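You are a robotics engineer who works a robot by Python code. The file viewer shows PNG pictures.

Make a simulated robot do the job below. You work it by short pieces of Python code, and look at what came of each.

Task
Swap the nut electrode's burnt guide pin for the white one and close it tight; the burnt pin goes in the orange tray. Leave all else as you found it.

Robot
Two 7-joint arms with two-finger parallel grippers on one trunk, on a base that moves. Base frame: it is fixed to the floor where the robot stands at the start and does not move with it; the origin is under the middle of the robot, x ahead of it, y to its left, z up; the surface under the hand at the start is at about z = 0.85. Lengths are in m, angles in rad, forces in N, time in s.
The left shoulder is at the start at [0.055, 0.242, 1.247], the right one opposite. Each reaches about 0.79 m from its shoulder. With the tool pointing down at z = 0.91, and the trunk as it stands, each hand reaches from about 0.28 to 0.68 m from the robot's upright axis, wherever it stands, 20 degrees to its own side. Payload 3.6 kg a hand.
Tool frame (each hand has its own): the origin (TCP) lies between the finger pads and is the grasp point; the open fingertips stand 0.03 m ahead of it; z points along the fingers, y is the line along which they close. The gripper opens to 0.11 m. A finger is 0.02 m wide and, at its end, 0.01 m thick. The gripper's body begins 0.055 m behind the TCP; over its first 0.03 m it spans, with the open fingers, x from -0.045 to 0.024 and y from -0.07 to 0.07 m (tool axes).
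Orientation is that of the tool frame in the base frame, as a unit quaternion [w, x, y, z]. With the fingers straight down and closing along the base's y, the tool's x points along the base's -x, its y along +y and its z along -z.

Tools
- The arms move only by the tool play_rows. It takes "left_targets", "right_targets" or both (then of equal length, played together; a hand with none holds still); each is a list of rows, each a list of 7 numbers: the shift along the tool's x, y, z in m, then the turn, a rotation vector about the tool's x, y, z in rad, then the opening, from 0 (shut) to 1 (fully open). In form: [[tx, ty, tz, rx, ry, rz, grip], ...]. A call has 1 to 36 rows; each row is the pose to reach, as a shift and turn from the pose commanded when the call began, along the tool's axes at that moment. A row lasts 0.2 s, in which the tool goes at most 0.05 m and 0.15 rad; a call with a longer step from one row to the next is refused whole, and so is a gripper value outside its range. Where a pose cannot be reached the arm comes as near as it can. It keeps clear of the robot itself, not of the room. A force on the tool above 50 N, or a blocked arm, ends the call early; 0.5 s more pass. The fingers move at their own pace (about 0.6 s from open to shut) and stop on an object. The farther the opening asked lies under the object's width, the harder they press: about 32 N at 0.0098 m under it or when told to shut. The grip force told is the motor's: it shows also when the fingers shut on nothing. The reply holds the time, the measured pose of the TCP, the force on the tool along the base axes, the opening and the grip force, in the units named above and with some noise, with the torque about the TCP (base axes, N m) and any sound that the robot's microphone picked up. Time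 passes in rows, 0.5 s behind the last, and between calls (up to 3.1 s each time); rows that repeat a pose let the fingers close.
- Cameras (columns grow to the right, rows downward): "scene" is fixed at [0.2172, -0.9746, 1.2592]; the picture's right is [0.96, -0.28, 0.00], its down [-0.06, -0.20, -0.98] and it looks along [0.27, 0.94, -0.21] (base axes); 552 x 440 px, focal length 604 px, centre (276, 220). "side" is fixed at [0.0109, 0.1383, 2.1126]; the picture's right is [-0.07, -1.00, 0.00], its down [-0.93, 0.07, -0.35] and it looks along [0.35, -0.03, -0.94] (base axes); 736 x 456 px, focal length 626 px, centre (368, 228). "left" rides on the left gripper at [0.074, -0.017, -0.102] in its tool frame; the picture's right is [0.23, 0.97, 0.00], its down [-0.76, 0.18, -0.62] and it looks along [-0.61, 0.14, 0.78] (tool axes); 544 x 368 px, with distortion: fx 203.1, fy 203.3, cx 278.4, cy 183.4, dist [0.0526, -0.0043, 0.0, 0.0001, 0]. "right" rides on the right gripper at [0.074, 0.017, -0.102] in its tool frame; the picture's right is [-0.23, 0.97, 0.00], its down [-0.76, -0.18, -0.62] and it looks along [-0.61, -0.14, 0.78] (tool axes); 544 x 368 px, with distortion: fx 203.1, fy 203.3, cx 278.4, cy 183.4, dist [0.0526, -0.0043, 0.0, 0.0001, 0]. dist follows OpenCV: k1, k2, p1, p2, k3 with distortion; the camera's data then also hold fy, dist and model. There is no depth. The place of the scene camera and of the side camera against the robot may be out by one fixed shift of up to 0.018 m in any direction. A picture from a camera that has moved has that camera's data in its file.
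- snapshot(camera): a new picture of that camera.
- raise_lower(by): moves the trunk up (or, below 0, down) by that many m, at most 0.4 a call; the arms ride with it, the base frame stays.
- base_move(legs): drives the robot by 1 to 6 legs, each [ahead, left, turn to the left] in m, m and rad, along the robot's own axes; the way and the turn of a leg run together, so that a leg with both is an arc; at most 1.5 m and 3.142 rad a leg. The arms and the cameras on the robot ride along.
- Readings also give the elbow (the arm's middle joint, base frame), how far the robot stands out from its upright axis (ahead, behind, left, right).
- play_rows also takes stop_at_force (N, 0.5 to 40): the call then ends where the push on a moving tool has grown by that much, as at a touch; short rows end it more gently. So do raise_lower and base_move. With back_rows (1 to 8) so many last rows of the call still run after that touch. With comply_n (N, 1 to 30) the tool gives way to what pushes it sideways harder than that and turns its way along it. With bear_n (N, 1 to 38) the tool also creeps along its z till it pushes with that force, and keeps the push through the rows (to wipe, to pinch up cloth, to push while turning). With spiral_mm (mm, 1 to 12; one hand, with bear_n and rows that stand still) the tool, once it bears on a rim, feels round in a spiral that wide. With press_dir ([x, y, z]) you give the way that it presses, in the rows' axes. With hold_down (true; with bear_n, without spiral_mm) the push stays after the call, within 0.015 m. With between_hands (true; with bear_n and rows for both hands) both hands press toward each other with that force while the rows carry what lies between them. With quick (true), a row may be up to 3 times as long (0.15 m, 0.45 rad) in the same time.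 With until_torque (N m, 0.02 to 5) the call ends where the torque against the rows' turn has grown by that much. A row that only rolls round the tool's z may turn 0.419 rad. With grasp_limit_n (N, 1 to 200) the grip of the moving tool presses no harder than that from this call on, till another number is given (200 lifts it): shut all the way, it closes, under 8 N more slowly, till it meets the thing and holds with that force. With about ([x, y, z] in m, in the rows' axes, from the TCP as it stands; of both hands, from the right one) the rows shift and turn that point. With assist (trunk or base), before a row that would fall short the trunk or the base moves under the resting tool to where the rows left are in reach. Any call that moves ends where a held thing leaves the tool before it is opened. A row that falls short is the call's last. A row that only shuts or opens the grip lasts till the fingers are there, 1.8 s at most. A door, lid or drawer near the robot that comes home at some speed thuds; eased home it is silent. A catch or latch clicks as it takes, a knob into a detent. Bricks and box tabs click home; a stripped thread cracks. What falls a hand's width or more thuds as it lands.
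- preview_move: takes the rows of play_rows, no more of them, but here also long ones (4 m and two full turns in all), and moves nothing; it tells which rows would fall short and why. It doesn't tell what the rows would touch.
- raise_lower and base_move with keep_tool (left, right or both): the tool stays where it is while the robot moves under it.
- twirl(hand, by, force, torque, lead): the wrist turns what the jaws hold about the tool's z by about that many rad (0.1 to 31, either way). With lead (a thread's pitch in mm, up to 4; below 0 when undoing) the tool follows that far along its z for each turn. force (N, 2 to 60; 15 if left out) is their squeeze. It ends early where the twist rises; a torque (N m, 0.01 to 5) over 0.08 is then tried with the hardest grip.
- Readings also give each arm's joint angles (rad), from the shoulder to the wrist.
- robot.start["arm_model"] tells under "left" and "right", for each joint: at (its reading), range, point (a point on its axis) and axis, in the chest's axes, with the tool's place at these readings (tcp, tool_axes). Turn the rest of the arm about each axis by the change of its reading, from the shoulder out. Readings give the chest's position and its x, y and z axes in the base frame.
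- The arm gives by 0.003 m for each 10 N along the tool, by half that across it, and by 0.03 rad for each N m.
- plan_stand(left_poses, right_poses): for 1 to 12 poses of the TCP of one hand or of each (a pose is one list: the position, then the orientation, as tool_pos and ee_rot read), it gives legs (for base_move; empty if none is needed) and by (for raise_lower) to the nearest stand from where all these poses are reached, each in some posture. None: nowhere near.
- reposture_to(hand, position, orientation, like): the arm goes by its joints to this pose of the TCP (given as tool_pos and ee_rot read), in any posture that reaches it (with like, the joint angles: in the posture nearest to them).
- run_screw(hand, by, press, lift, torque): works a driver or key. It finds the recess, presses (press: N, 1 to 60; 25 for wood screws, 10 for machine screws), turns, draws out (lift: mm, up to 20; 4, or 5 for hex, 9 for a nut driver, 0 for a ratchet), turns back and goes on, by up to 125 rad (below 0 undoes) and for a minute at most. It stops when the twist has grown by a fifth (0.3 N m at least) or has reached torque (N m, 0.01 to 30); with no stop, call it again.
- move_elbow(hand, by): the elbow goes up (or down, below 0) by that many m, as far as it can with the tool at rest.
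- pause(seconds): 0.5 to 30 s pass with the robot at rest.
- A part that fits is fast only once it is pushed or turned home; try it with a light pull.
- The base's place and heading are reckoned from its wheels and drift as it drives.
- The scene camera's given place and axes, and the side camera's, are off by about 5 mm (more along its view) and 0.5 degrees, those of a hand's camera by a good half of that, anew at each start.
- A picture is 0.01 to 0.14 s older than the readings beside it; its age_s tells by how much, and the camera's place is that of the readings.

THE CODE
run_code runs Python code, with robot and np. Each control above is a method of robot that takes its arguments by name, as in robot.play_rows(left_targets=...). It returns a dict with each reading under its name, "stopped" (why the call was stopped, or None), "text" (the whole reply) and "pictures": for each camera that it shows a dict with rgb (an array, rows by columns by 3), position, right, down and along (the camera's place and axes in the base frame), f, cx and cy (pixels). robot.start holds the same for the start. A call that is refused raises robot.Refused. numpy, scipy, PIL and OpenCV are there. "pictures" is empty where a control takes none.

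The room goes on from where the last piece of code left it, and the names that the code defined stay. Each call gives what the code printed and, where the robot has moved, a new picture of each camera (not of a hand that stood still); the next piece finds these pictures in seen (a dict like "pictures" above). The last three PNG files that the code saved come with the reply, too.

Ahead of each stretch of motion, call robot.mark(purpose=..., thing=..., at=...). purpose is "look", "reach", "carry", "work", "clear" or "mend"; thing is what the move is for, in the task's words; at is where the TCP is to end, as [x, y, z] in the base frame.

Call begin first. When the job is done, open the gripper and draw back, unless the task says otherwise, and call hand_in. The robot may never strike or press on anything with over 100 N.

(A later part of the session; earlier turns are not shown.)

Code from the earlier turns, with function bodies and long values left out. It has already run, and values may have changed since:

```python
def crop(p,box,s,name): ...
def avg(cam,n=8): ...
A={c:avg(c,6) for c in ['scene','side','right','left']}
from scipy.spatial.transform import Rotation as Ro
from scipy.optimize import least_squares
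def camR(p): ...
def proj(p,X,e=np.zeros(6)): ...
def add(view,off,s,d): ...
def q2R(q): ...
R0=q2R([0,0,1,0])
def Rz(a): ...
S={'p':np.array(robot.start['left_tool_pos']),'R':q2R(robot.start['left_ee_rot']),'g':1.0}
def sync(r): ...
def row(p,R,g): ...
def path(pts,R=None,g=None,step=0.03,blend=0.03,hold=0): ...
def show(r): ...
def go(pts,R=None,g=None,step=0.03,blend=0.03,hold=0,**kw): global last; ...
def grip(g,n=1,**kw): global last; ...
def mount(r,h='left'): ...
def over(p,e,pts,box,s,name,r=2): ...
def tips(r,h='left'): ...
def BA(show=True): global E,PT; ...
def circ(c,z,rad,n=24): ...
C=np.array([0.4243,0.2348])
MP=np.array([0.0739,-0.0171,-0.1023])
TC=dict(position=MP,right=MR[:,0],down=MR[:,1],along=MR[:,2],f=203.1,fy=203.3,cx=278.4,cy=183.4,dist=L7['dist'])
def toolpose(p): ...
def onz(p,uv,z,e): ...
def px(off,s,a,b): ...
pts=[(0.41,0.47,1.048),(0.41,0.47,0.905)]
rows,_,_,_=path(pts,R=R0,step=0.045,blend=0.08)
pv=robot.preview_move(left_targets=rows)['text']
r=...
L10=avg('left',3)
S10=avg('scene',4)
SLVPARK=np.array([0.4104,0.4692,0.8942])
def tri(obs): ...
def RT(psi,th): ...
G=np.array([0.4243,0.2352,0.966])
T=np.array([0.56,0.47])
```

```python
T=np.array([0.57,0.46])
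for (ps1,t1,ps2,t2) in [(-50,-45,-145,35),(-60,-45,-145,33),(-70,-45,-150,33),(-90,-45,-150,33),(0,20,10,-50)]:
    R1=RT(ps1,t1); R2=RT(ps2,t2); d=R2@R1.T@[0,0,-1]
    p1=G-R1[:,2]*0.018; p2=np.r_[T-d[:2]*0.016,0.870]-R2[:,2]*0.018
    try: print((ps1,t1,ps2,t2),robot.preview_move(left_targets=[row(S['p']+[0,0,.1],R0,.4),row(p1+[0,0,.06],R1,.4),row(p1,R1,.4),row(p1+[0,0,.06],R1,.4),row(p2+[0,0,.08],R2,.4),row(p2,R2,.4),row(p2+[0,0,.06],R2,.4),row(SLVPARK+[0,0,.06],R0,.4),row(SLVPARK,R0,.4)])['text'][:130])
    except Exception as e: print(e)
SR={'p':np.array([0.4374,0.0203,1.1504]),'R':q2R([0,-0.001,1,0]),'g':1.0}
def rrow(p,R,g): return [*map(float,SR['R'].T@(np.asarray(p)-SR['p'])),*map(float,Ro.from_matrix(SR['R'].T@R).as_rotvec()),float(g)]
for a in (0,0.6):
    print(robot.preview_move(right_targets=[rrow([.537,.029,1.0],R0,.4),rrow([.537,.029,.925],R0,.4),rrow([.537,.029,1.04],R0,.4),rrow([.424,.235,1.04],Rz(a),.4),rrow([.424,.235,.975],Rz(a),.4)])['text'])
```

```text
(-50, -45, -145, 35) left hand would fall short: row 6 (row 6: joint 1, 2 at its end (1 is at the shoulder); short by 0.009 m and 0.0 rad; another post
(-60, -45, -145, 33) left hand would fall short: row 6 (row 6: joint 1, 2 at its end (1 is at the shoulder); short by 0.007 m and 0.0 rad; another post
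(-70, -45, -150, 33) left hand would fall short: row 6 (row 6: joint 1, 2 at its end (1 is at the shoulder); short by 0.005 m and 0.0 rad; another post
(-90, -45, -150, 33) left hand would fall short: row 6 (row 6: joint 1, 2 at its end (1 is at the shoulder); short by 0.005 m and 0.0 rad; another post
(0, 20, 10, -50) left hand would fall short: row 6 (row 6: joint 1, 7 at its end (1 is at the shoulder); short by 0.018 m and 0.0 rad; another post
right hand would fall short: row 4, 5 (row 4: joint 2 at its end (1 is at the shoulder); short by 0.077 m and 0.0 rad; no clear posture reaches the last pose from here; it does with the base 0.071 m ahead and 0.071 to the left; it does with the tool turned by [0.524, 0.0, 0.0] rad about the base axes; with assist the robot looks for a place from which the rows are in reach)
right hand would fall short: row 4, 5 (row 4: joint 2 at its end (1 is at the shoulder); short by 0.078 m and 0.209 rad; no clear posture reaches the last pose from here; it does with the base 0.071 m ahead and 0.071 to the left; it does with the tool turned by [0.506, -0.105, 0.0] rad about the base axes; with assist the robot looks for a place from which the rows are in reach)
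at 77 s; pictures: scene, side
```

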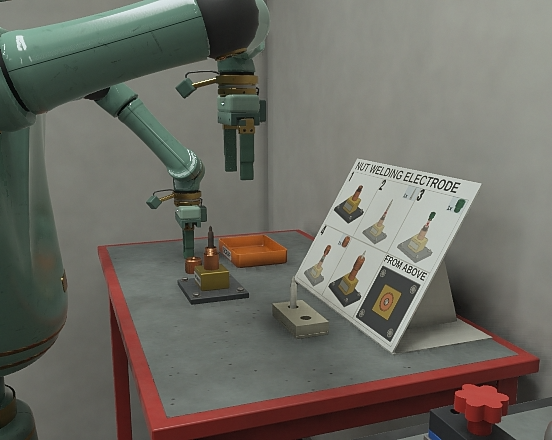

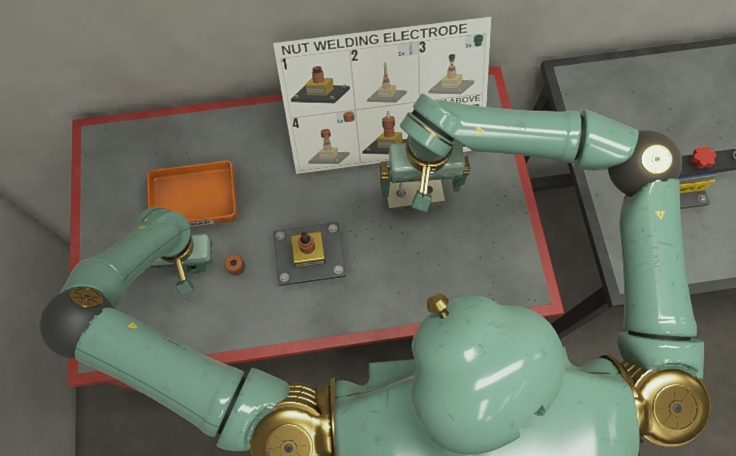

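```python
AM=robot.start['arm_model']
CP=np.array(r['chest position']); CA=np.array(r['chest axes']).T
def fk(q,h='left',full=False):
    m=AM[h]; R=np.eye(3); t=np.zeros(3); J=[]
    for i in range(7):
        a=np.array(m['axis'][i]); a/=np.linalg.norm(a); p=np.array(m['point'][i]); J.append(CP+CA@(R@p+t))
        Ri=Ro.from_rotvec(a*(q[i]-m['at'][i])).as_matrix()
        t=t+R@(p-Ri@p); R=R@Ri
    pos=CP+CA@(R@np.array(m['tcp'])+t); Rt=CA@R@np.array(m['tool_axes']).T
    return (pos,Rt,J) if full else (pos,Rt)
q0=np.array(r['left_joint angles']); print(fk(q0)[0],r['left_tool_pos'])
def ik(p,R,qs,h='left',w=0.003):
    rg=np.array(AM[h]['range']); qs=np.clip(qs,rg[:,0]+.06,rg[:,1]-.06)
    def f(q):
        a,b=fk(q,h); return np.r_[a-p,0.3*Ro.from_matrix(R.T@b).as_rotvec(),w*(q-qs)]
    s=least_squares(f,qs,bounds=(rg[:,0]+.05,rg[:,1]-.05)); return s.x,np.linalg.norm(s.fun[:6])
qa,e=ik(np.array([.41,.47,1.0]),R0,q0); print(qa,e)
rng=np.random.default_rng(0)
for name,p,R in [('white',[.537,.029,.925],R0),('el',[.424,.235,.97],R0),('eltilt',[.415,.25,1.03],RT(-60,-45)),('tray',[.57,.44,.885],RT(-86,35))]:
    out=[]
    for seed in ([1.8,.3,-1.6,1.7,1.9,-1.6,1.3],[1.8,.3,1.6,1.7,1.9,-1.6,1.3],[1.2,.5,-1.2,1.9,2.0,-2.0,1.0],[1.5,.5,-1.6,1.9,-1.9,1.9,0.]):
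        q,e=ik(np.array(p),R,np.array(seed)); print(name,q,round(e,4),fk(q,full=True)[2][3])
```

```text
[0.41   0.4704 0.8956] [0.4103, 0.4696, 0.8941]
[-0.5969  2.0133  0.2146  1.7693  2.1686 -1.1841  0.6463] 4.2858616807331646e-05
white [ 1.4897  0.1104 -1.7383  1.0886  1.9636 -1.5782  1.4692] 0.0001 [0.3624 0.2482 1.1876]
white [ 1.4422 -0.3514  2.5156  0.0849  0.1259  1.6474  2.9453] 0.0618 [0.3409 0.1512 1.1579]
white [ 1.2717  0.1028 -1.3338  1.0885  1.7352 -1.8818  1.5442] 0.0001 [0.3466 0.2463 1.1333]
white [ 1.5632  0.0931 -1.8768  1.0895 -1.9443  1.4741 -2.5634] 0.0002 [0.3656 0.2438 1.2064]
el [ 1.6466  0.898  -1.8357  1.9761  1.908  -1.5706  1.5597] 0.0 [0.2713 0.4689 1.2357]
el [ 2.1131 -0.3514  2.5156  1.8182  0.9719  1.0507  1.7301] 0.0782 [0.335  0.1511 1.3552]
el [ 1.1968  0.8935 -1.2742  1.976   1.919  -1.9686  1.6779] 0.0 [0.2524 0.4681 1.157 ]
el [ 1.785   0.8653 -2.0119  1.9763 -2.0564  1.4429 -2.4488] 0.0001 [0.2774 0.4628 1.2616]
eltilt [ 1.456   1.4133 -1.6421  2.1848  1.8758 -0.7156 -0.2544] 0.0002 [0.1306 0.546  1.2297]
eltilt [ 0.3088  0.257   0.301   2.1841  2.0867 -2.552   0.3317] 0.0001 [0.145  0.3302 0.9611]
eltilt [ 0.8799  1.3882 -1.0137  2.1844  1.8525 -0.8403 -0.2044] 0.0002 [0.1231 0.5448 1.2015]
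eltilt [ 1.2979  1.413  -1.471   2.1834 -1.6564  0.7467  2.5099] 0.0002 [0.1285 0.546  1.2227]
tray [ 1.423   0.5544 -1.899   0.8678  1.6338 -1.6507 -0.4937] 0.0002 [0.3242 0.3832 1.171 ]
tray [ 1.3915 -0.2477  1.819   0.8688  0.6423  1.0546  1.0487] 0.0003 [0.3506 0.1934 1.1565]
tray [ 1.2707  0.5726 -1.5221  0.868   1.4232 -1.8087 -0.5006] 0.0002 [0.3119 0.387  1.1417]
tray [ 1.3455  0.5689 -1.705   0.8654 -2.6809  1.7345  1.5813] 0.0001 [0.3178 0.3862 1.156 ]
at 77 s; pictures: none, as the robot has not moved
```

```python
R1=RT(-70,-45); p1=G-R1[:,2]*0.018; pre=p1-R1[:,2]*0.05+[0,0,0.04]
qb,e=ik(pre,R1,np.array([0.88,1.39,-1.01,2.18,1.85,-0.84,-0.2])); print(pre,qb,e)
for t in np.linspace(0,1,11):
    p,R,J=fk(qa+(qb-qa)*t,full=True); print(round(t,1),p,R[:,2],'elbow',J[3],'cam',p+R@MP)
```

```text
[0.4079 0.2804 1.0541] [ 0.8955  1.4463 -0.948   2.0864  2.2465 -1.0256 -0.5524] 5.160040038919411e-05
0.0 [0.41 0.47 1.  ] [-0.  0. -1.] elbow [0.166  0.5217 1.3368] cam [0.3361 0.4529 1.1023]
0.1 [0.4003 0.4767 1.0082] [ 0.0404 -0.0448 -0.9982] elbow [0.1421 0.5304 1.3357] cam [0.3214 0.4689 1.1078]
0.2 [0.3921 0.4765 1.0125] [ 0.0819 -0.1004 -0.9916] elbow [0.1206 0.5379 1.3294] cam [0.3084 0.4796 1.1084]
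0.3 [0.3866 0.4695 1.0141] [ 0.1237 -0.165  -0.9785] elbow [0.1026 0.544  1.3188] cam [0.2987 0.485  1.1049]
0.4 [0.3842 0.4559 1.0144] [ 0.1639 -0.2363 -0.9578] elbow [0.0889 0.5488 1.3048] cam [0.2931 0.4852 1.0984]
0.5 [0.3851 0.4364 1.0149] [ 0.2003 -0.3119 -0.9288] elbow [0.0802 0.5522 1.2885] cam [0.2923 0.4802 1.0903]
0.6 [0.3886 0.4116 1.017 ] [ 0.2303 -0.3893 -0.8919] elbow [0.0767 0.5542 1.2713] cam [0.2964 0.4705 1.0822]
0.7 [0.3938 0.3825 1.0216] [ 0.2511 -0.4659 -0.8485] elbow [0.0784 0.5549 1.2543] cam [0.305  0.4563 1.0754]
0.8 [0.3997 0.3502 1.0293] [ 0.2607 -0.5389 -0.801 ] elbow [0.0852 0.5542 1.2388] cam [0.3175 0.438  1.0712]
0.9 [0.4047 0.3157 1.0403] [ 0.2578 -0.6059 -0.7527] elbow [0.0965 0.5523 1.226 ] cam [0.3326 0.4162 1.0706]
1.0 [0.4079 0.2804 1.0541] [ 0.2419 -0.6644 -0.7072] elbow [0.1115 0.5491 1.2168] cam [0.3492 0.3916 1.0742]
at 77 s; pictures: none, as the robot has not moved
```

```python
def R2q(R): x=Ro.from_matrix(R).as_quat(); return [float(x[3]),*map(float,x[:3])]
robot.mark(purpose='clear',thing="green sleeve",at=[0.41,0.47,0.98])
r=grip(0.40)
r=go([(0.4104,0.4692,0.98)],R=R0,step=0.04)
L11=avg('left',2)
robot.mark(purpose='reach',thing="burnt guide pin",at=[float(x) for x in p1])
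r=robot.reposture_to(hand='left',position=[float(x) for x in pre],orientation=R2q(R1),like=[float(x) for x in qb]); last=r
print(r['text']); S.update(p=pre.copy(),R=R1.copy())
L12=avg('left',3); S12=avg('scene',3)
crop(L11,(210,70,345,205),5,'a.png')
over(L12,E['left'],circ(C,.944,.012)+circ(C,.930,.0155)+circ(C,.899,.0155)+[[*C,.99]],(220,60,340,200),7,'b.png')
```

```text
t 77.9 stop None | pos [0.4101 0.47   0.8941] rot [0.002 0.004 0.002] F [0.5, -0.3, -0.6] T [0.03, -0.01, 0.01] w 0.044 gf 0.1 {}
t 79.1 stop None | pos [0.4095 0.4691 0.979 ] rot [ 0.     0.    -0.006] F [0.3, 0.2, -0.6] T [-0.01, 0.03, -0.03] w 0.044 gf 0.1 {}
t: 82.2
left_tool_pos: [0.4065, 0.2796, 1.0548]
left_ee_rot: [0.313, 0.529, 0.758, -0.217]
left_contact_force: [-0.2, -0.2, 0.2]
left_torque: [0.0, 0.05, 0.04]
left_width: 0.044
left_grasp_force: 0.1
left_joint angles: [0.894, 1.45, -0.939, 2.093, 2.243, -1.031, -0.539]
left_elbow: [0.1117, 0.5466, 1.2151]
right_tool_pos: [0.4376, 0.0202, 1.1507]
right_ee_rot: [0.0, -0.001, 1.0, 0.0]
right_contact_force: [-0.4, -0.4, 0.1]
right_torque: [-0.02, 0.0, 0.03]
right_width: 0.11
right_grasp_force: 0.0
right_joint angles: [1.976, 0.141, -1.651, 1.536, -1.866, 1.88, -2.363]
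right_elbow: [0.3557, -0.2579, 1.3391]
trunk travel left (down, up): [-0.362, 0.401]
robot x, y, heading: [0.0004, -0.0008, -0.004]
stands out: [0.496, 0.273, 0.617, 0.314]
chest position: [0.0356, 0.0011, 1.2493]
chest axes: [[0.9952, 0.0, -0.0981], [0.0, 1.0, -0.0002], [0.0981, 0.0002, 0.9952]]
at 82 s; pictures: scene, left, side, a.png, b.png
```

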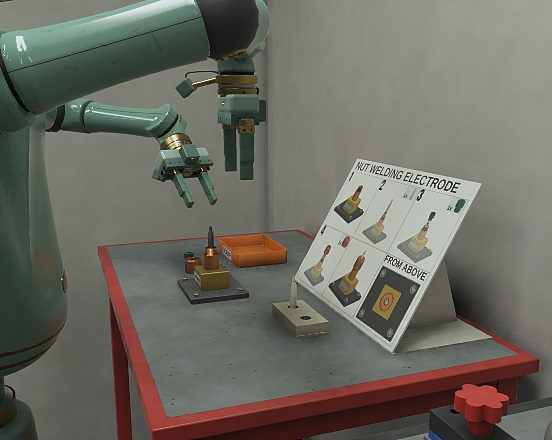

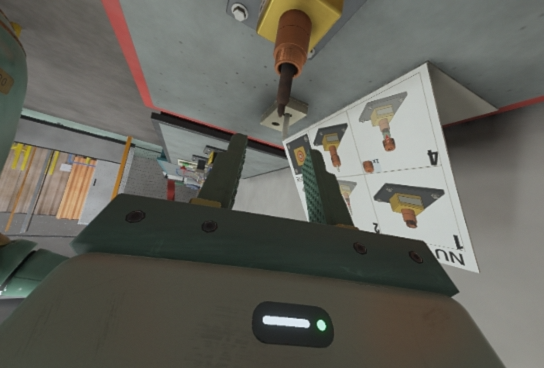

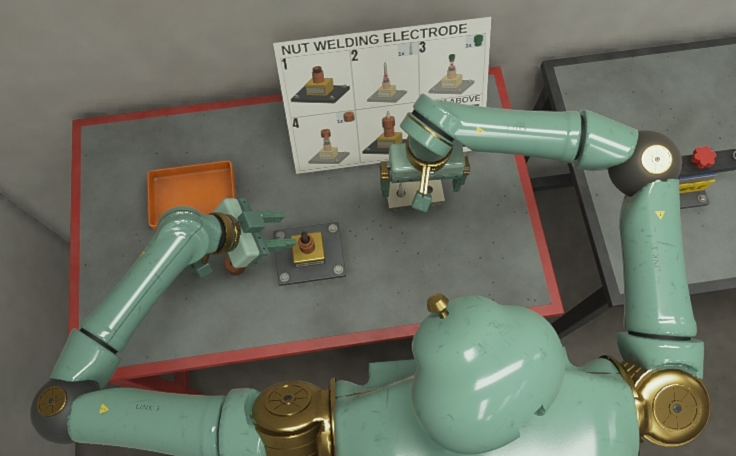

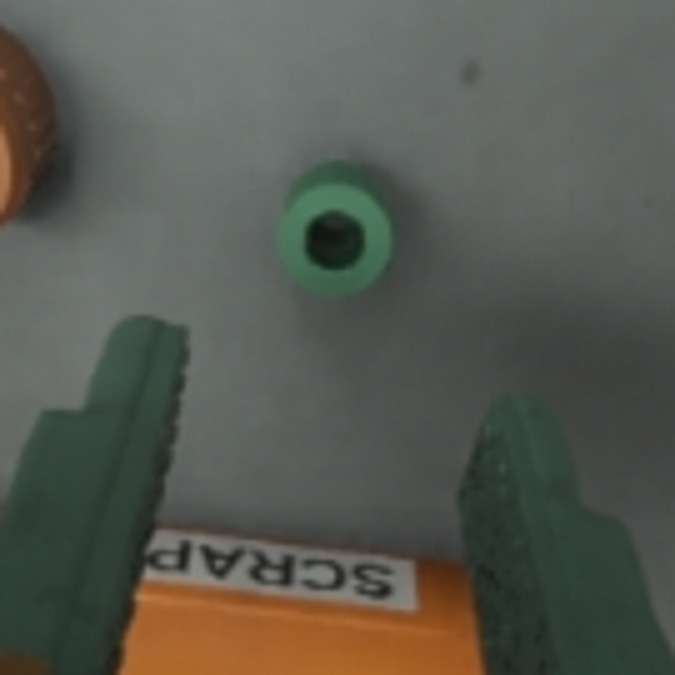

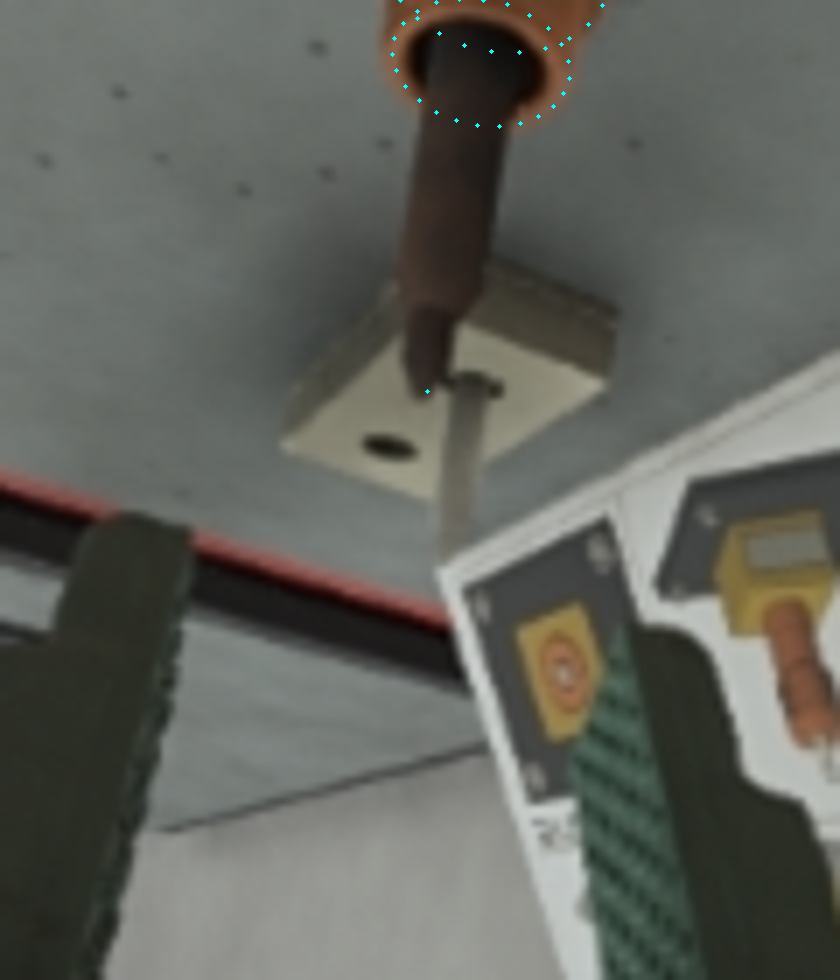

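```python
print(toolpose(L12)[0])
S['p']=(pre+np.array(r['left_tool_pos'])+toolpose(L12)[0])/3
G=np.array([0.4241,0.2352,0.966]); p1=G-R1[:,2]*0.018
R2=RT(-80,35); d=R2@R1.T@[0,0,-1]; p2=np.r_[np.array([.572,.48])-d[:2]*0.016,0.870]-R2[:,2]*0.018
print(robot.preview_move(left_targets=[row(p1,R1,.4),row(p1+[0,0,.06],R1,.4),row(p2+[0,0,.08],R2,.4),row(p2,R2,.4),row(p2+[0,0,.06],R2,.4)])['text'])
r=go([p1],R=R1,step=0.03)
L13=avg('left',3); S13=avg('scene',3)
over(dict(TC,rgb=L13['rgb']),E['left'],[np.array([0,0,.018])+k*np.array([.7071,0,.7071]) for k in np.arange(-.024,.06,.008)],(210,60,345,215),6,'a.png')
crop(S13,(165,190,250,285),10,'c.png')
```

```text
[0.4067 0.2798 1.0551]
every row is in reach
t 83.7 stop None | pos [0.4197 0.2443 0.978 ] rot [-0.4751 -0.68   -1.1529] F [-0.7, 0.5, 0.2] T [0.01, 0.0, -0.01] w 0.044 gf 0.1 {}
at 84 s; pictures: scene, left, side, a.png, c.png
```

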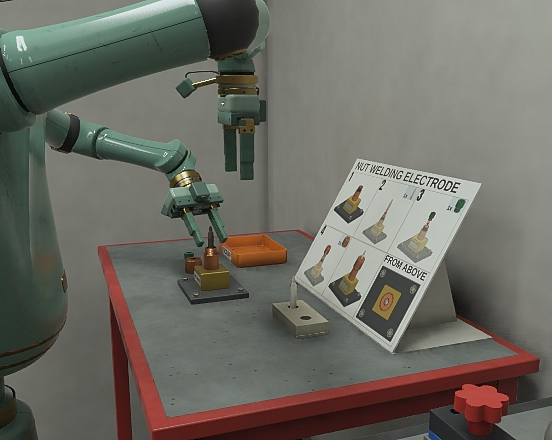

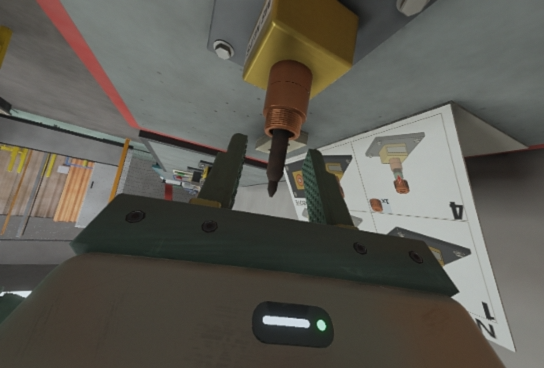

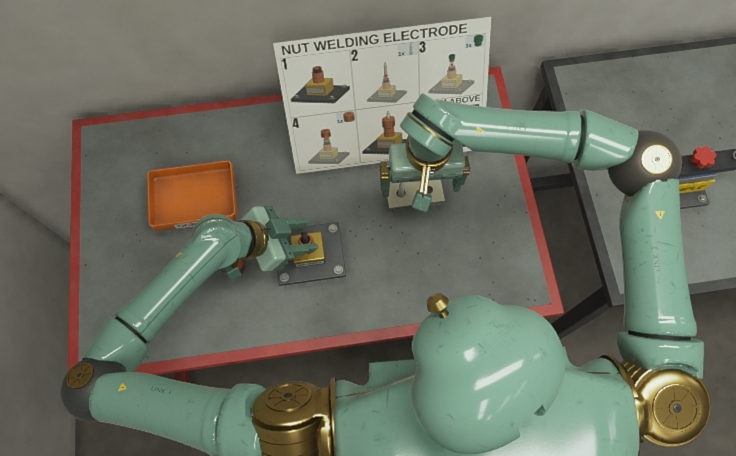

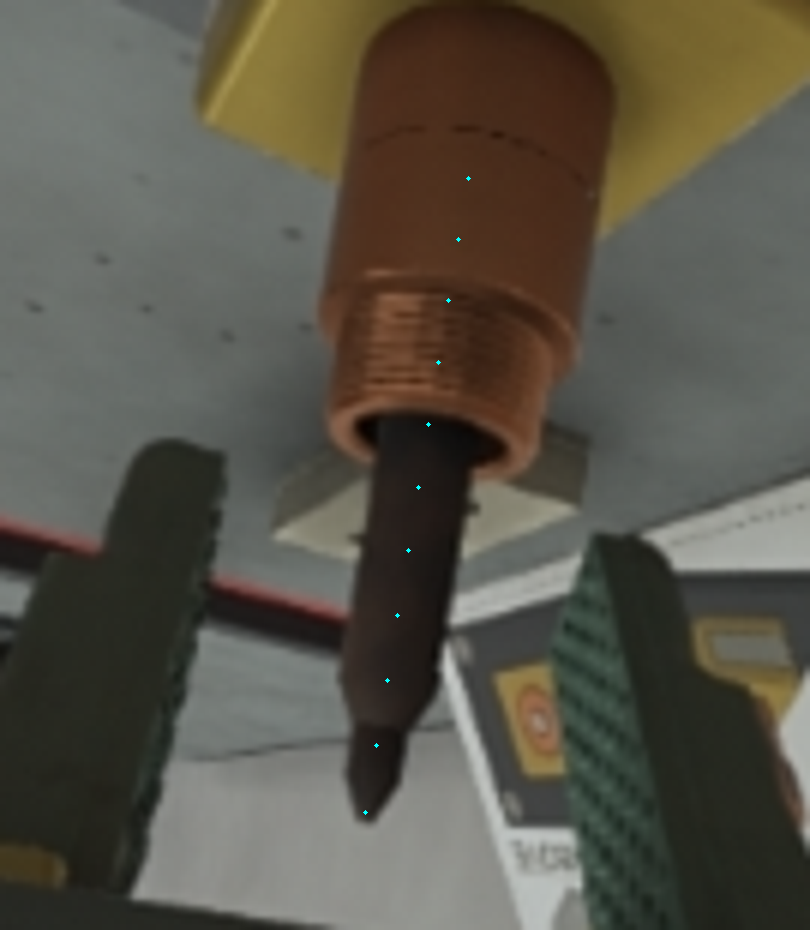

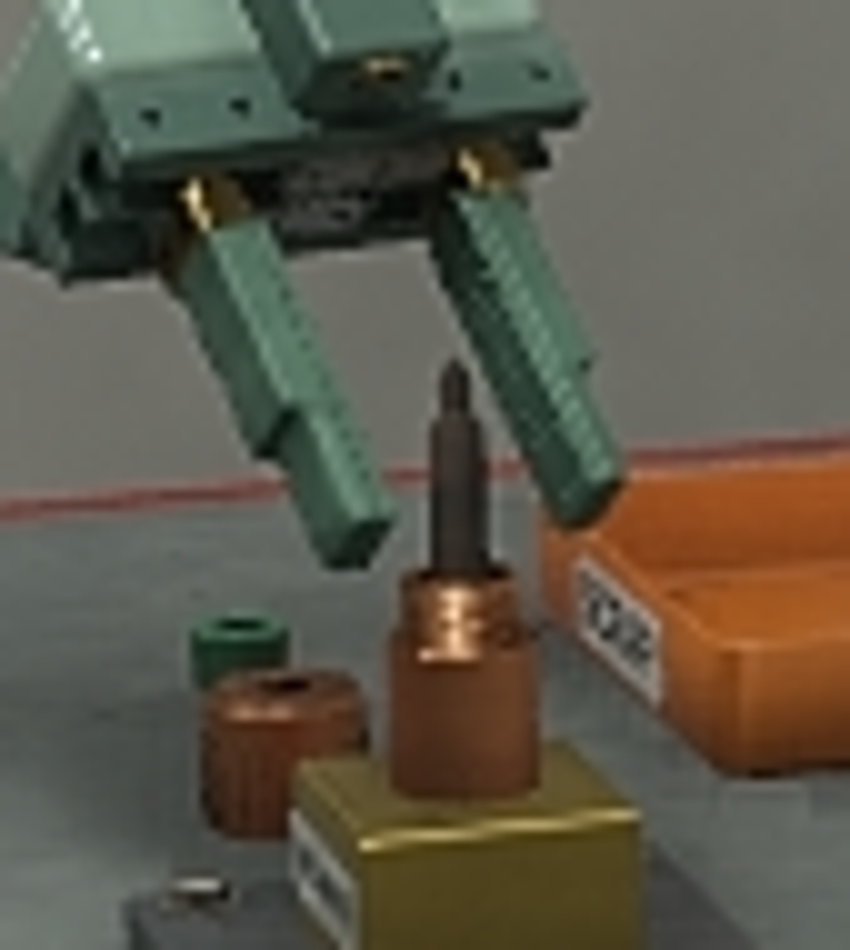

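```python
r=grip(0.0,grasp_limit_n=15)
L14=avg('left',2)
if 0.009<r['left_width']<0.014:
    robot.mark(purpose='carry',thing="burnt guide pin",at=[float(x) for x in p2])
    r=go([S['p']+[0,0,0.055]],step=0.012,stop_at_force=8)
L15=avg('left',3); S15=avg('scene',4)
crop(L15,(220,20,345,215),5,'a.png')
crop(S15,(175,185,250,285),10,'c.png')
```

```text
t 85.9 stop None | pos [0.4205 0.2459 0.9767] rot [-0.4747 -0.6793 -1.1518] F [1.5, 0.4, -1.4] T [0.07, -0.09, 0.01] w 0.0107 gf 14.5 {}
t 88.6 stop None | pos [0.4204 0.2479 1.0318] rot [-0.4769 -0.6795 -1.1499] F [0.4, -0.3, -0.7] T [-0.03, 0.0, 0.01] w 0.0107 gf 14.3 {}
at 89 s; pictures: scene, left, side, a.png, c.png
```

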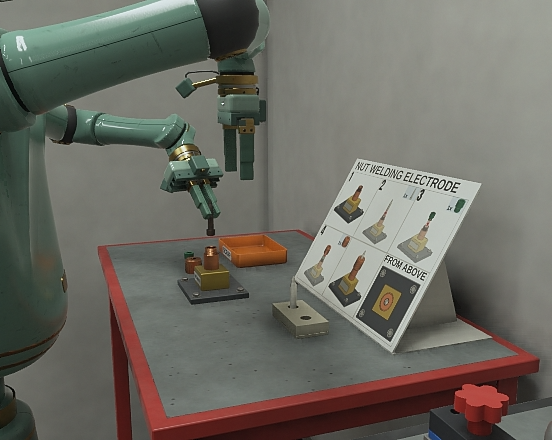

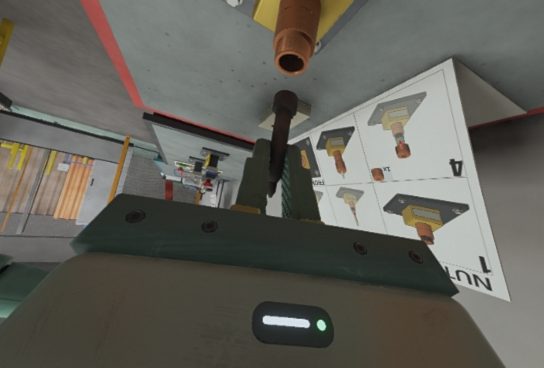

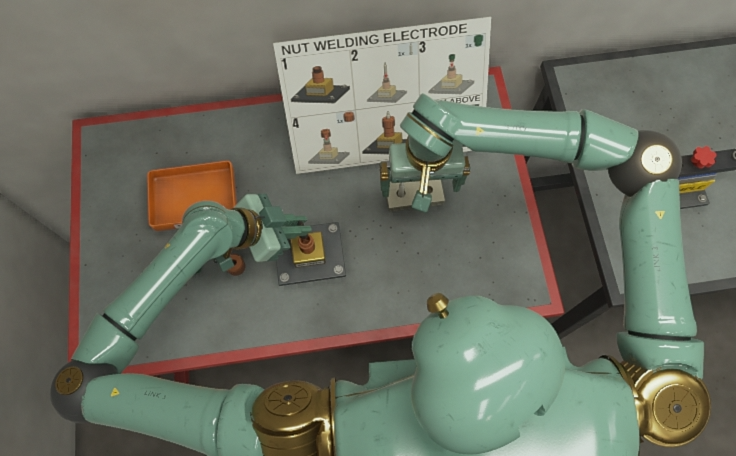

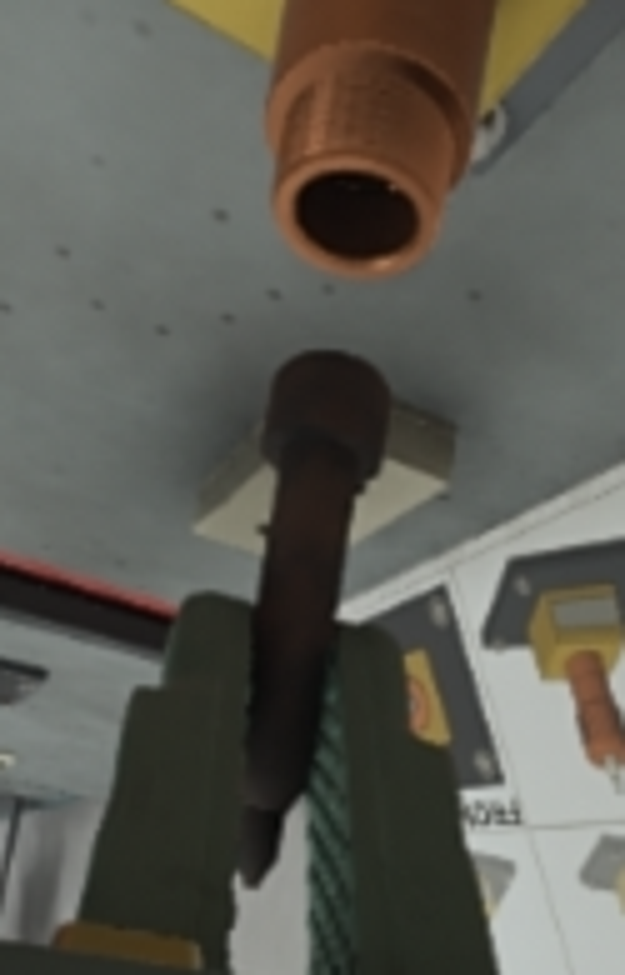

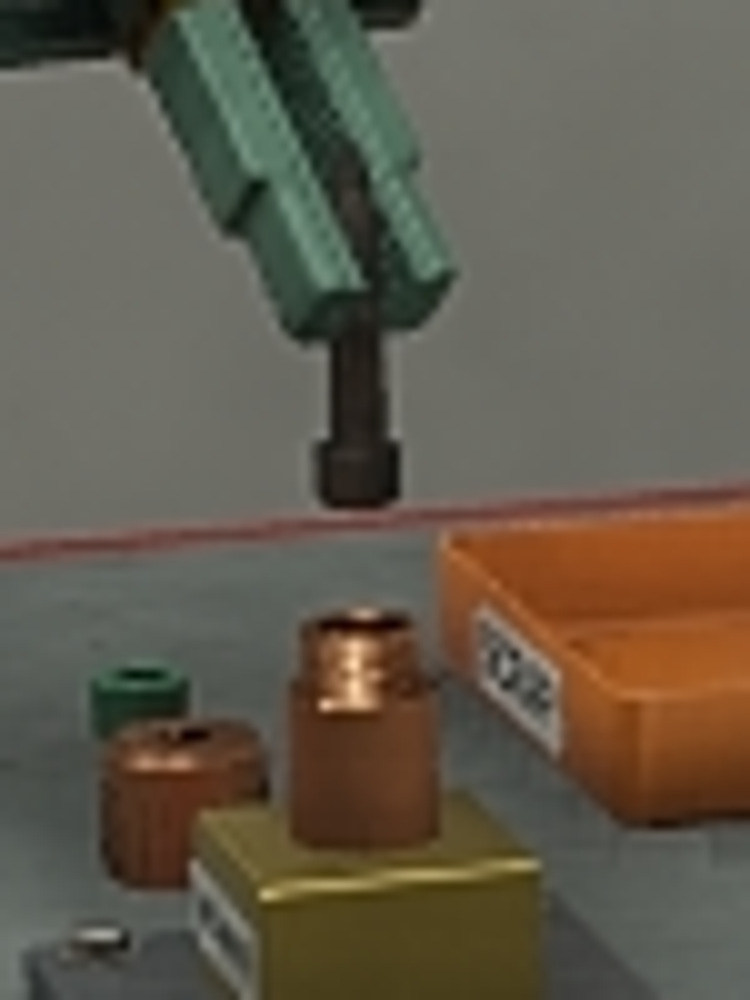

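```python
r=go([p2+[-.02,-.03,0.12],p2+[0,0,0.014]],R=R2,step=0.04,blend=0.08)
if not r['stopped']:
    r=go([p2+[0,0,-0.004]],step=0.003,stop_at_force=2.5)
L16=avg('left',2); S16=avg('scene',2)
crop(L16,(180,40,380,220),5,'a.png')
crop(S16,(205,185,305,285),8,'c.png')
```

```text
t 92.1 stop None | pos [0.5753 0.4542 0.8978] rot [ 0.418   0.5038 -1.3487] F [0.3, -1.0, -0.1] T [-0.04, -0.01, 0.03] w 0.0107 gf 14.2 {}
t 94.4 stop stopped in row 9 (left hand): the force on the tool changed by as much as was asked; the commanded pose now lies on the row's line, as far along as the tool got | pos [0.576  0.4543 0.8849] rot [ 0.4224  0.506  -1.3465] F [-1.2, 0.5, -0.5] T [-0.03, 0.05, -0.01] w 0.0107 gf 15.1 {}
at 94 s; pictures: scene, left, side, a.png, c.png
```

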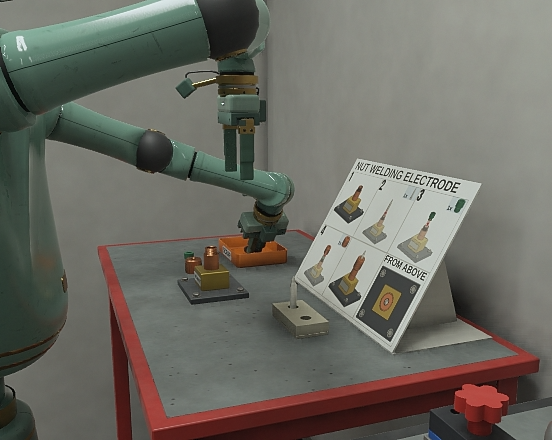

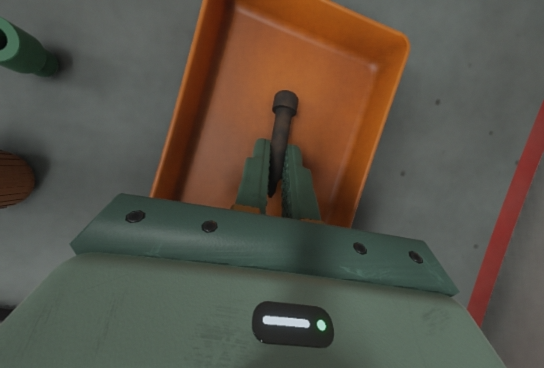

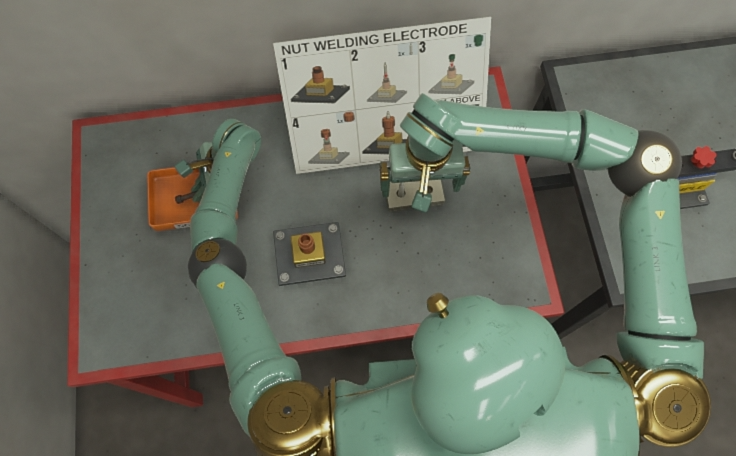

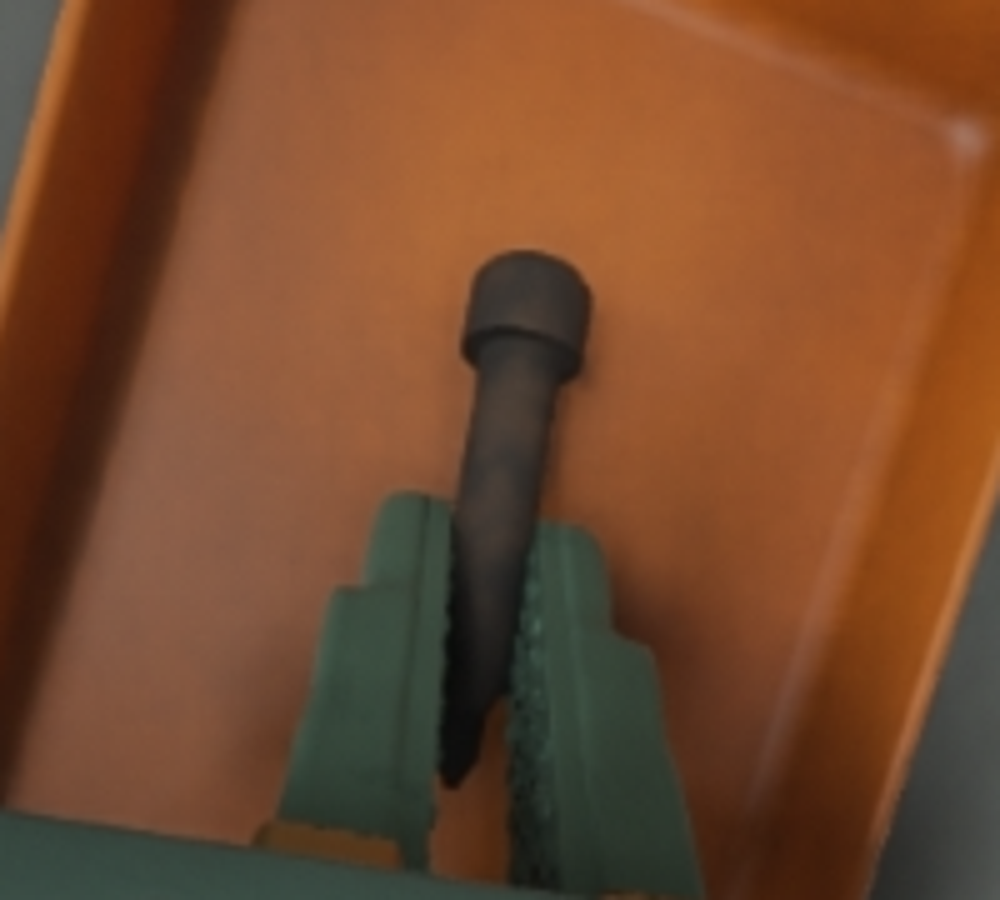

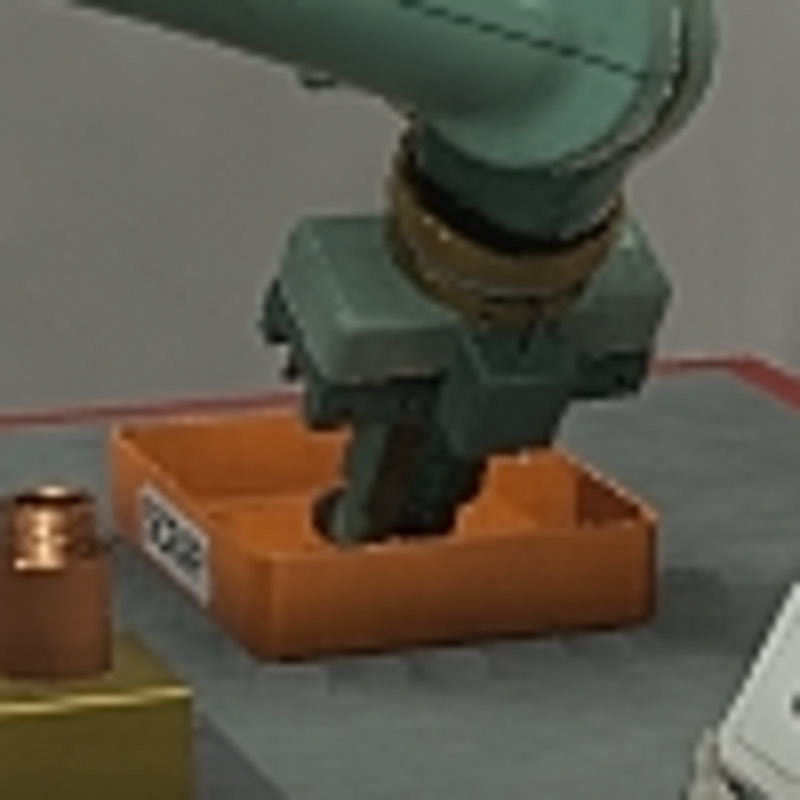

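```python
robot.mark(purpose='clear',thing="burnt guide pin",at=[float(x) for x in S['p']])
r=grip(0.36)
W=np.array([0.5368,0.029])
robot.mark(purpose='reach',thing="white guide pin",at=[0.537,0.029,0.922])
rows,pe,Re,ge=path([(0.56,0.44,1.03),(0.535,0.029,1.04),(W[0],W[1],0.972)],R=R0,step=0.045,blend=0.07)
n=len(rows); pr=np.array([0.42,-0.24,1.18]); m=int(n*0.55)
rr=[rrow(SR['p']+(pr-SR['p'])*(lambda t:3*t*t-2*t**3)(min(1,(i+1)/m)),SR['R'],1.0) for i in range(n)]
pv=robot.preview_move(left_targets=rows,right_targets=rr)['text']; print(n,pv)
if 'short' not in pv:
    r=robot.play_rows(left_targets=rows,right_targets=rr); last=r; S.update(p=pe,R=Re,g=ge); SR['p']=pr
    print(r['text'])
    L17=avg('left',3); S17=avg('scene',3)
    crop(L17,(200,70,360,200),6,'a.png')
    crop(S17,(255,240,340,340),10,'c.png')
```

```text
t 95.0 stop None | pos [0.5757 0.4542 0.8846] rot [ 0.4227  0.5042 -1.3496] F [-0.1, -0.8, 0.6] T [0.0, -0.03, 0.0] w 0.0402 gf 0.1 {}
20 every row is in reach
t: 99.5
left_tool_pos: [0.5371, 0.03, 0.9733]
left_ee_rot: [0.0, 0.0, 1.0, -0.001]
left_contact_force: [-0.1, 0.1, 0.2]
left_torque: [-0.01, 0.0, -0.03]
left_width: 0.0402
left_grasp_force: 0.1
left_joint angles: [1.478, 0.152, -1.538, 1.169, 1.965, -1.817, 1.592]
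left_elbow: [0.3617, 0.2592, 1.1879]
right_tool_pos: [0.419, -0.2391, 1.1795]
right_ee_rot: [0.0, -0.001, 1.0, 0.0]
right_contact_force: [0.0, -0.1, 0.7]
right_torque: [-0.02, 0.01, 0.0]
right_width: 0.11
right_grasp_force: 0.1
right_joint angles: [2.176, 0.906, -1.794, 1.957, -1.873, 1.99, -2.773]
right_elbow: [0.245, -0.471, 1.3485]
left joints allow a turn about the tool's z of: [4.712, -1.92]
right joints allow a turn about the tool's z of: [6.283, -0.175]
trunk travel left (down, up): [-0.362, 0.401]
robot x, y, heading: [0.0004, -0.0008, -0.004]
stands out: [0.592, 0.273, 0.326, 0.539]
chest position: [0.036, -0.0003, 1.2489]
chest axes: [[0.9951, 0.0, -0.0984], [0.0, 1.0, 0.0001], [0.0984, -0.0001, 0.9951]]
at 99 s; pictures: scene, right, left, side, a.png, c.png
```

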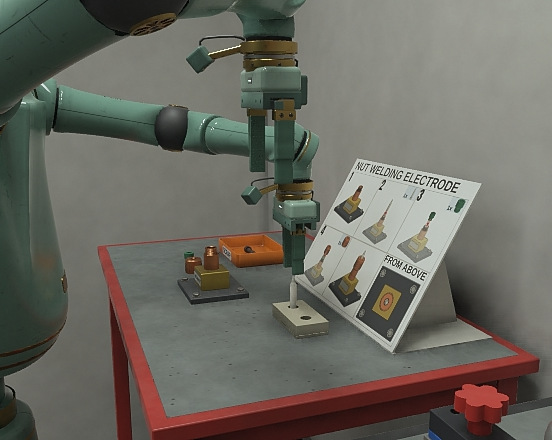

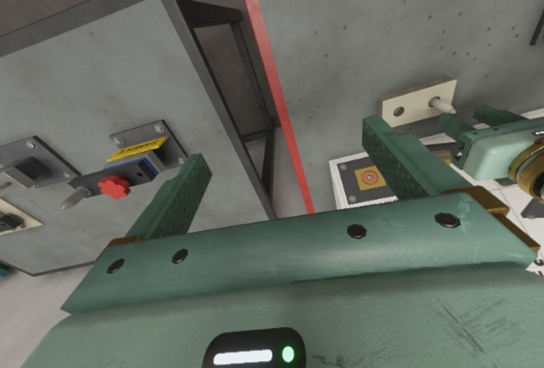

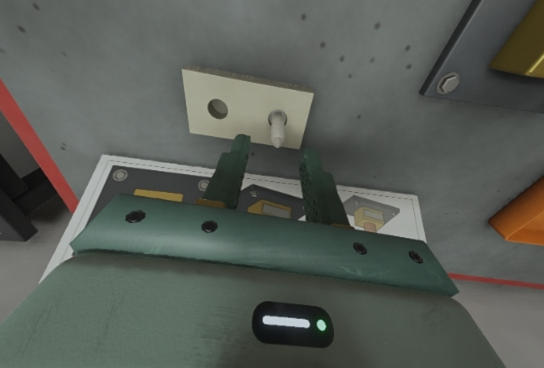

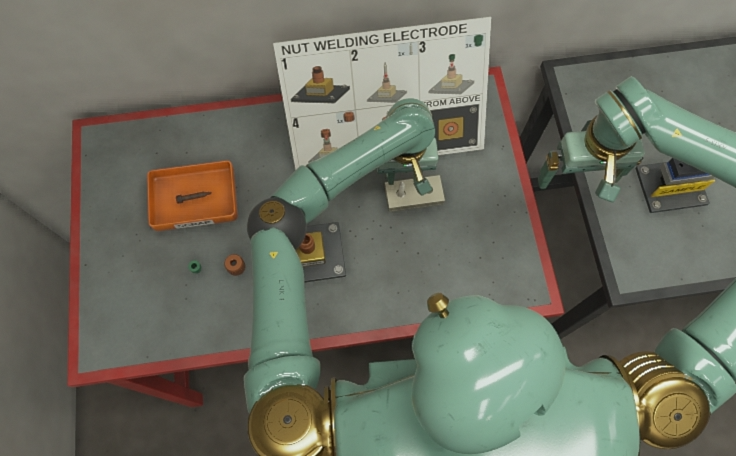

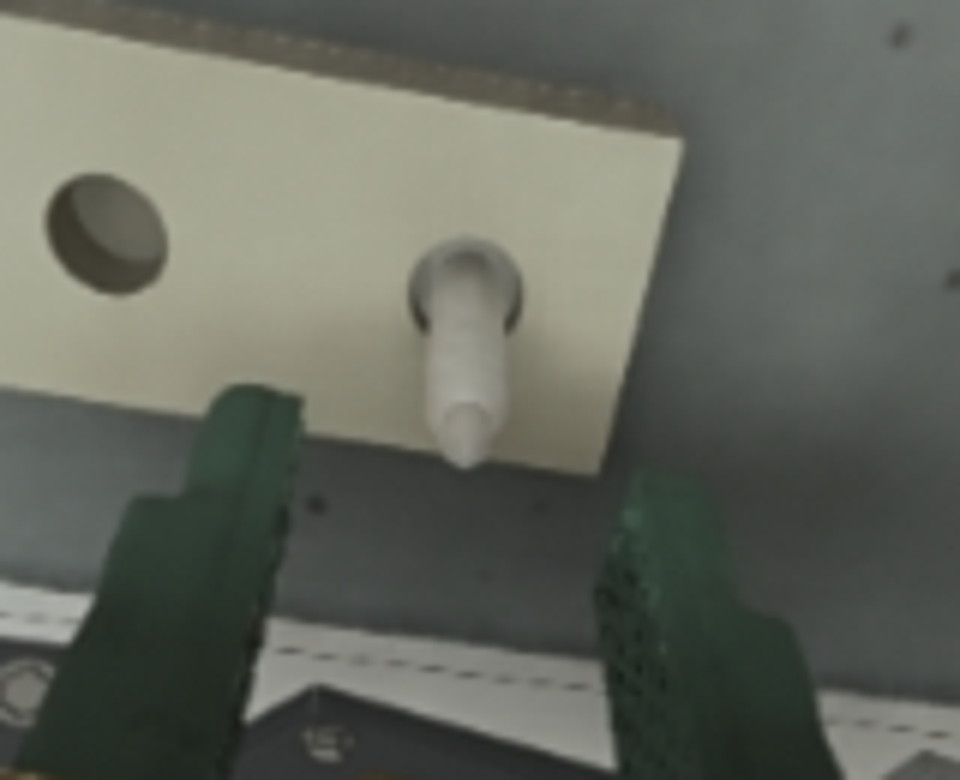

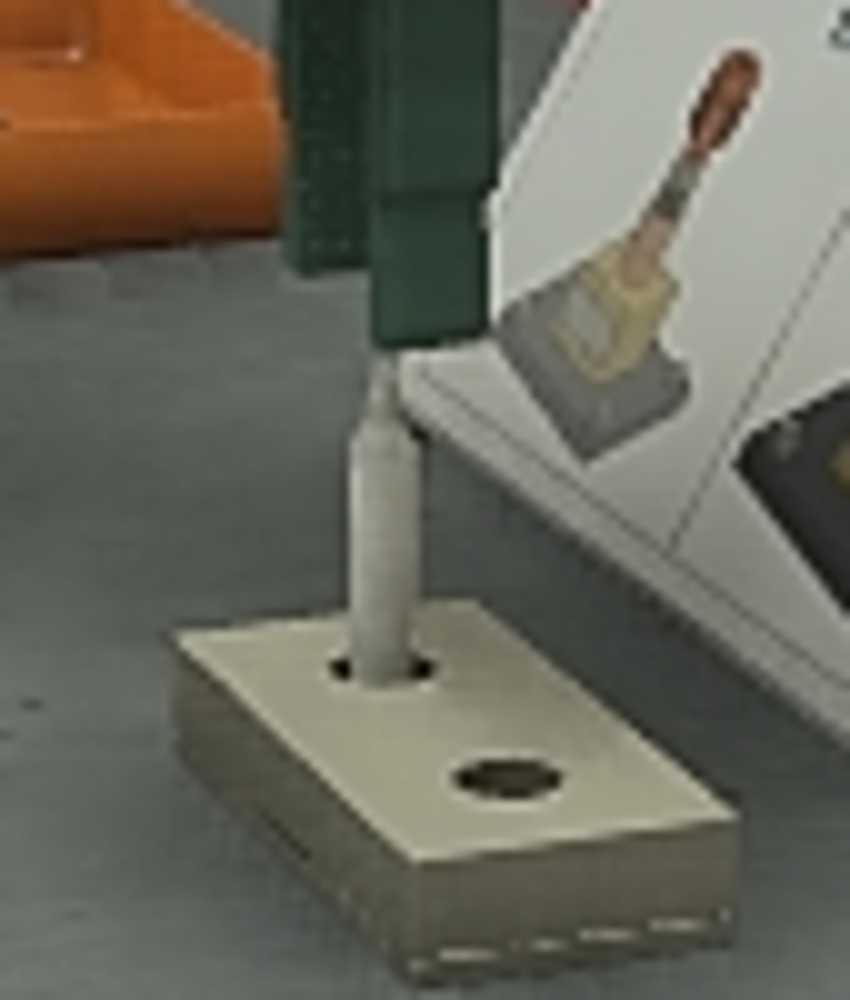

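```python
a=onz(TC,px((200,70),6,465,468),0.9730-0.9325,E['left']); b=onz(TC,px((200,70),6,465,292),0.9730-0.8738,E['left']); print(a,b,toolpose(L17)[0])
off=(a+b)[:2]/2; assert np.abs(off).max()<0.003
r=go([[S['p'][0]-off[0],S['p'][1]+off[1],0.9222]],step=0.025)
r=grip(0.0,grasp_limit_n=25)
L18=avg('left',2); WG=S['p'].copy()
if 0.009<r['left_width']<0.014:
    robot.mark(purpose='carry',thing="white guide pin",at=[0.4243,0.2352,0.9815])
    r=go([S['p']+[0,0,0.03]],step=0.012,stop_at_force=6)
L19=avg('left',3); S19=avg('scene',3)
crop(L18,(210,90,345,225),7,'a.png'); crop(L19,(210,90,345,225),7,'b.png')
crop(S19,(255,240,340,340),10,'c.png')
```

```text
[-0.0003  0.0008  0.0405] [ 0.0012 -0.      0.0992] [0.5363 0.0321 0.9726]
t 100.6 stop None | pos [0.5359 0.0315 0.919 ] rot [-0.002  0.     0.   ] F [0.4, 0.7, 0.2] T [0.0, -0.01, -0.02] w 0.0402 gf 0.0 {}
t 101.8 stop None | pos [0.5352 0.0314 0.9208] rot [0.004 0.002 0.   ] F [-0.8, -0.3, 1.7] T [0.0, 0.03, 0.03] w 0.0113 gf 21.3 {}
t 103.5 stop None | pos [0.5363 0.0296 0.9506] rot [0.002 0.    0.   ] F [-0.8, -0.1, -0.5] T [-0.02, 0.02, 0.02] w 0.0112 gf 21.5 {}
at 104 s; pictures: scene, left, side, a.png, b.png, c.png
```

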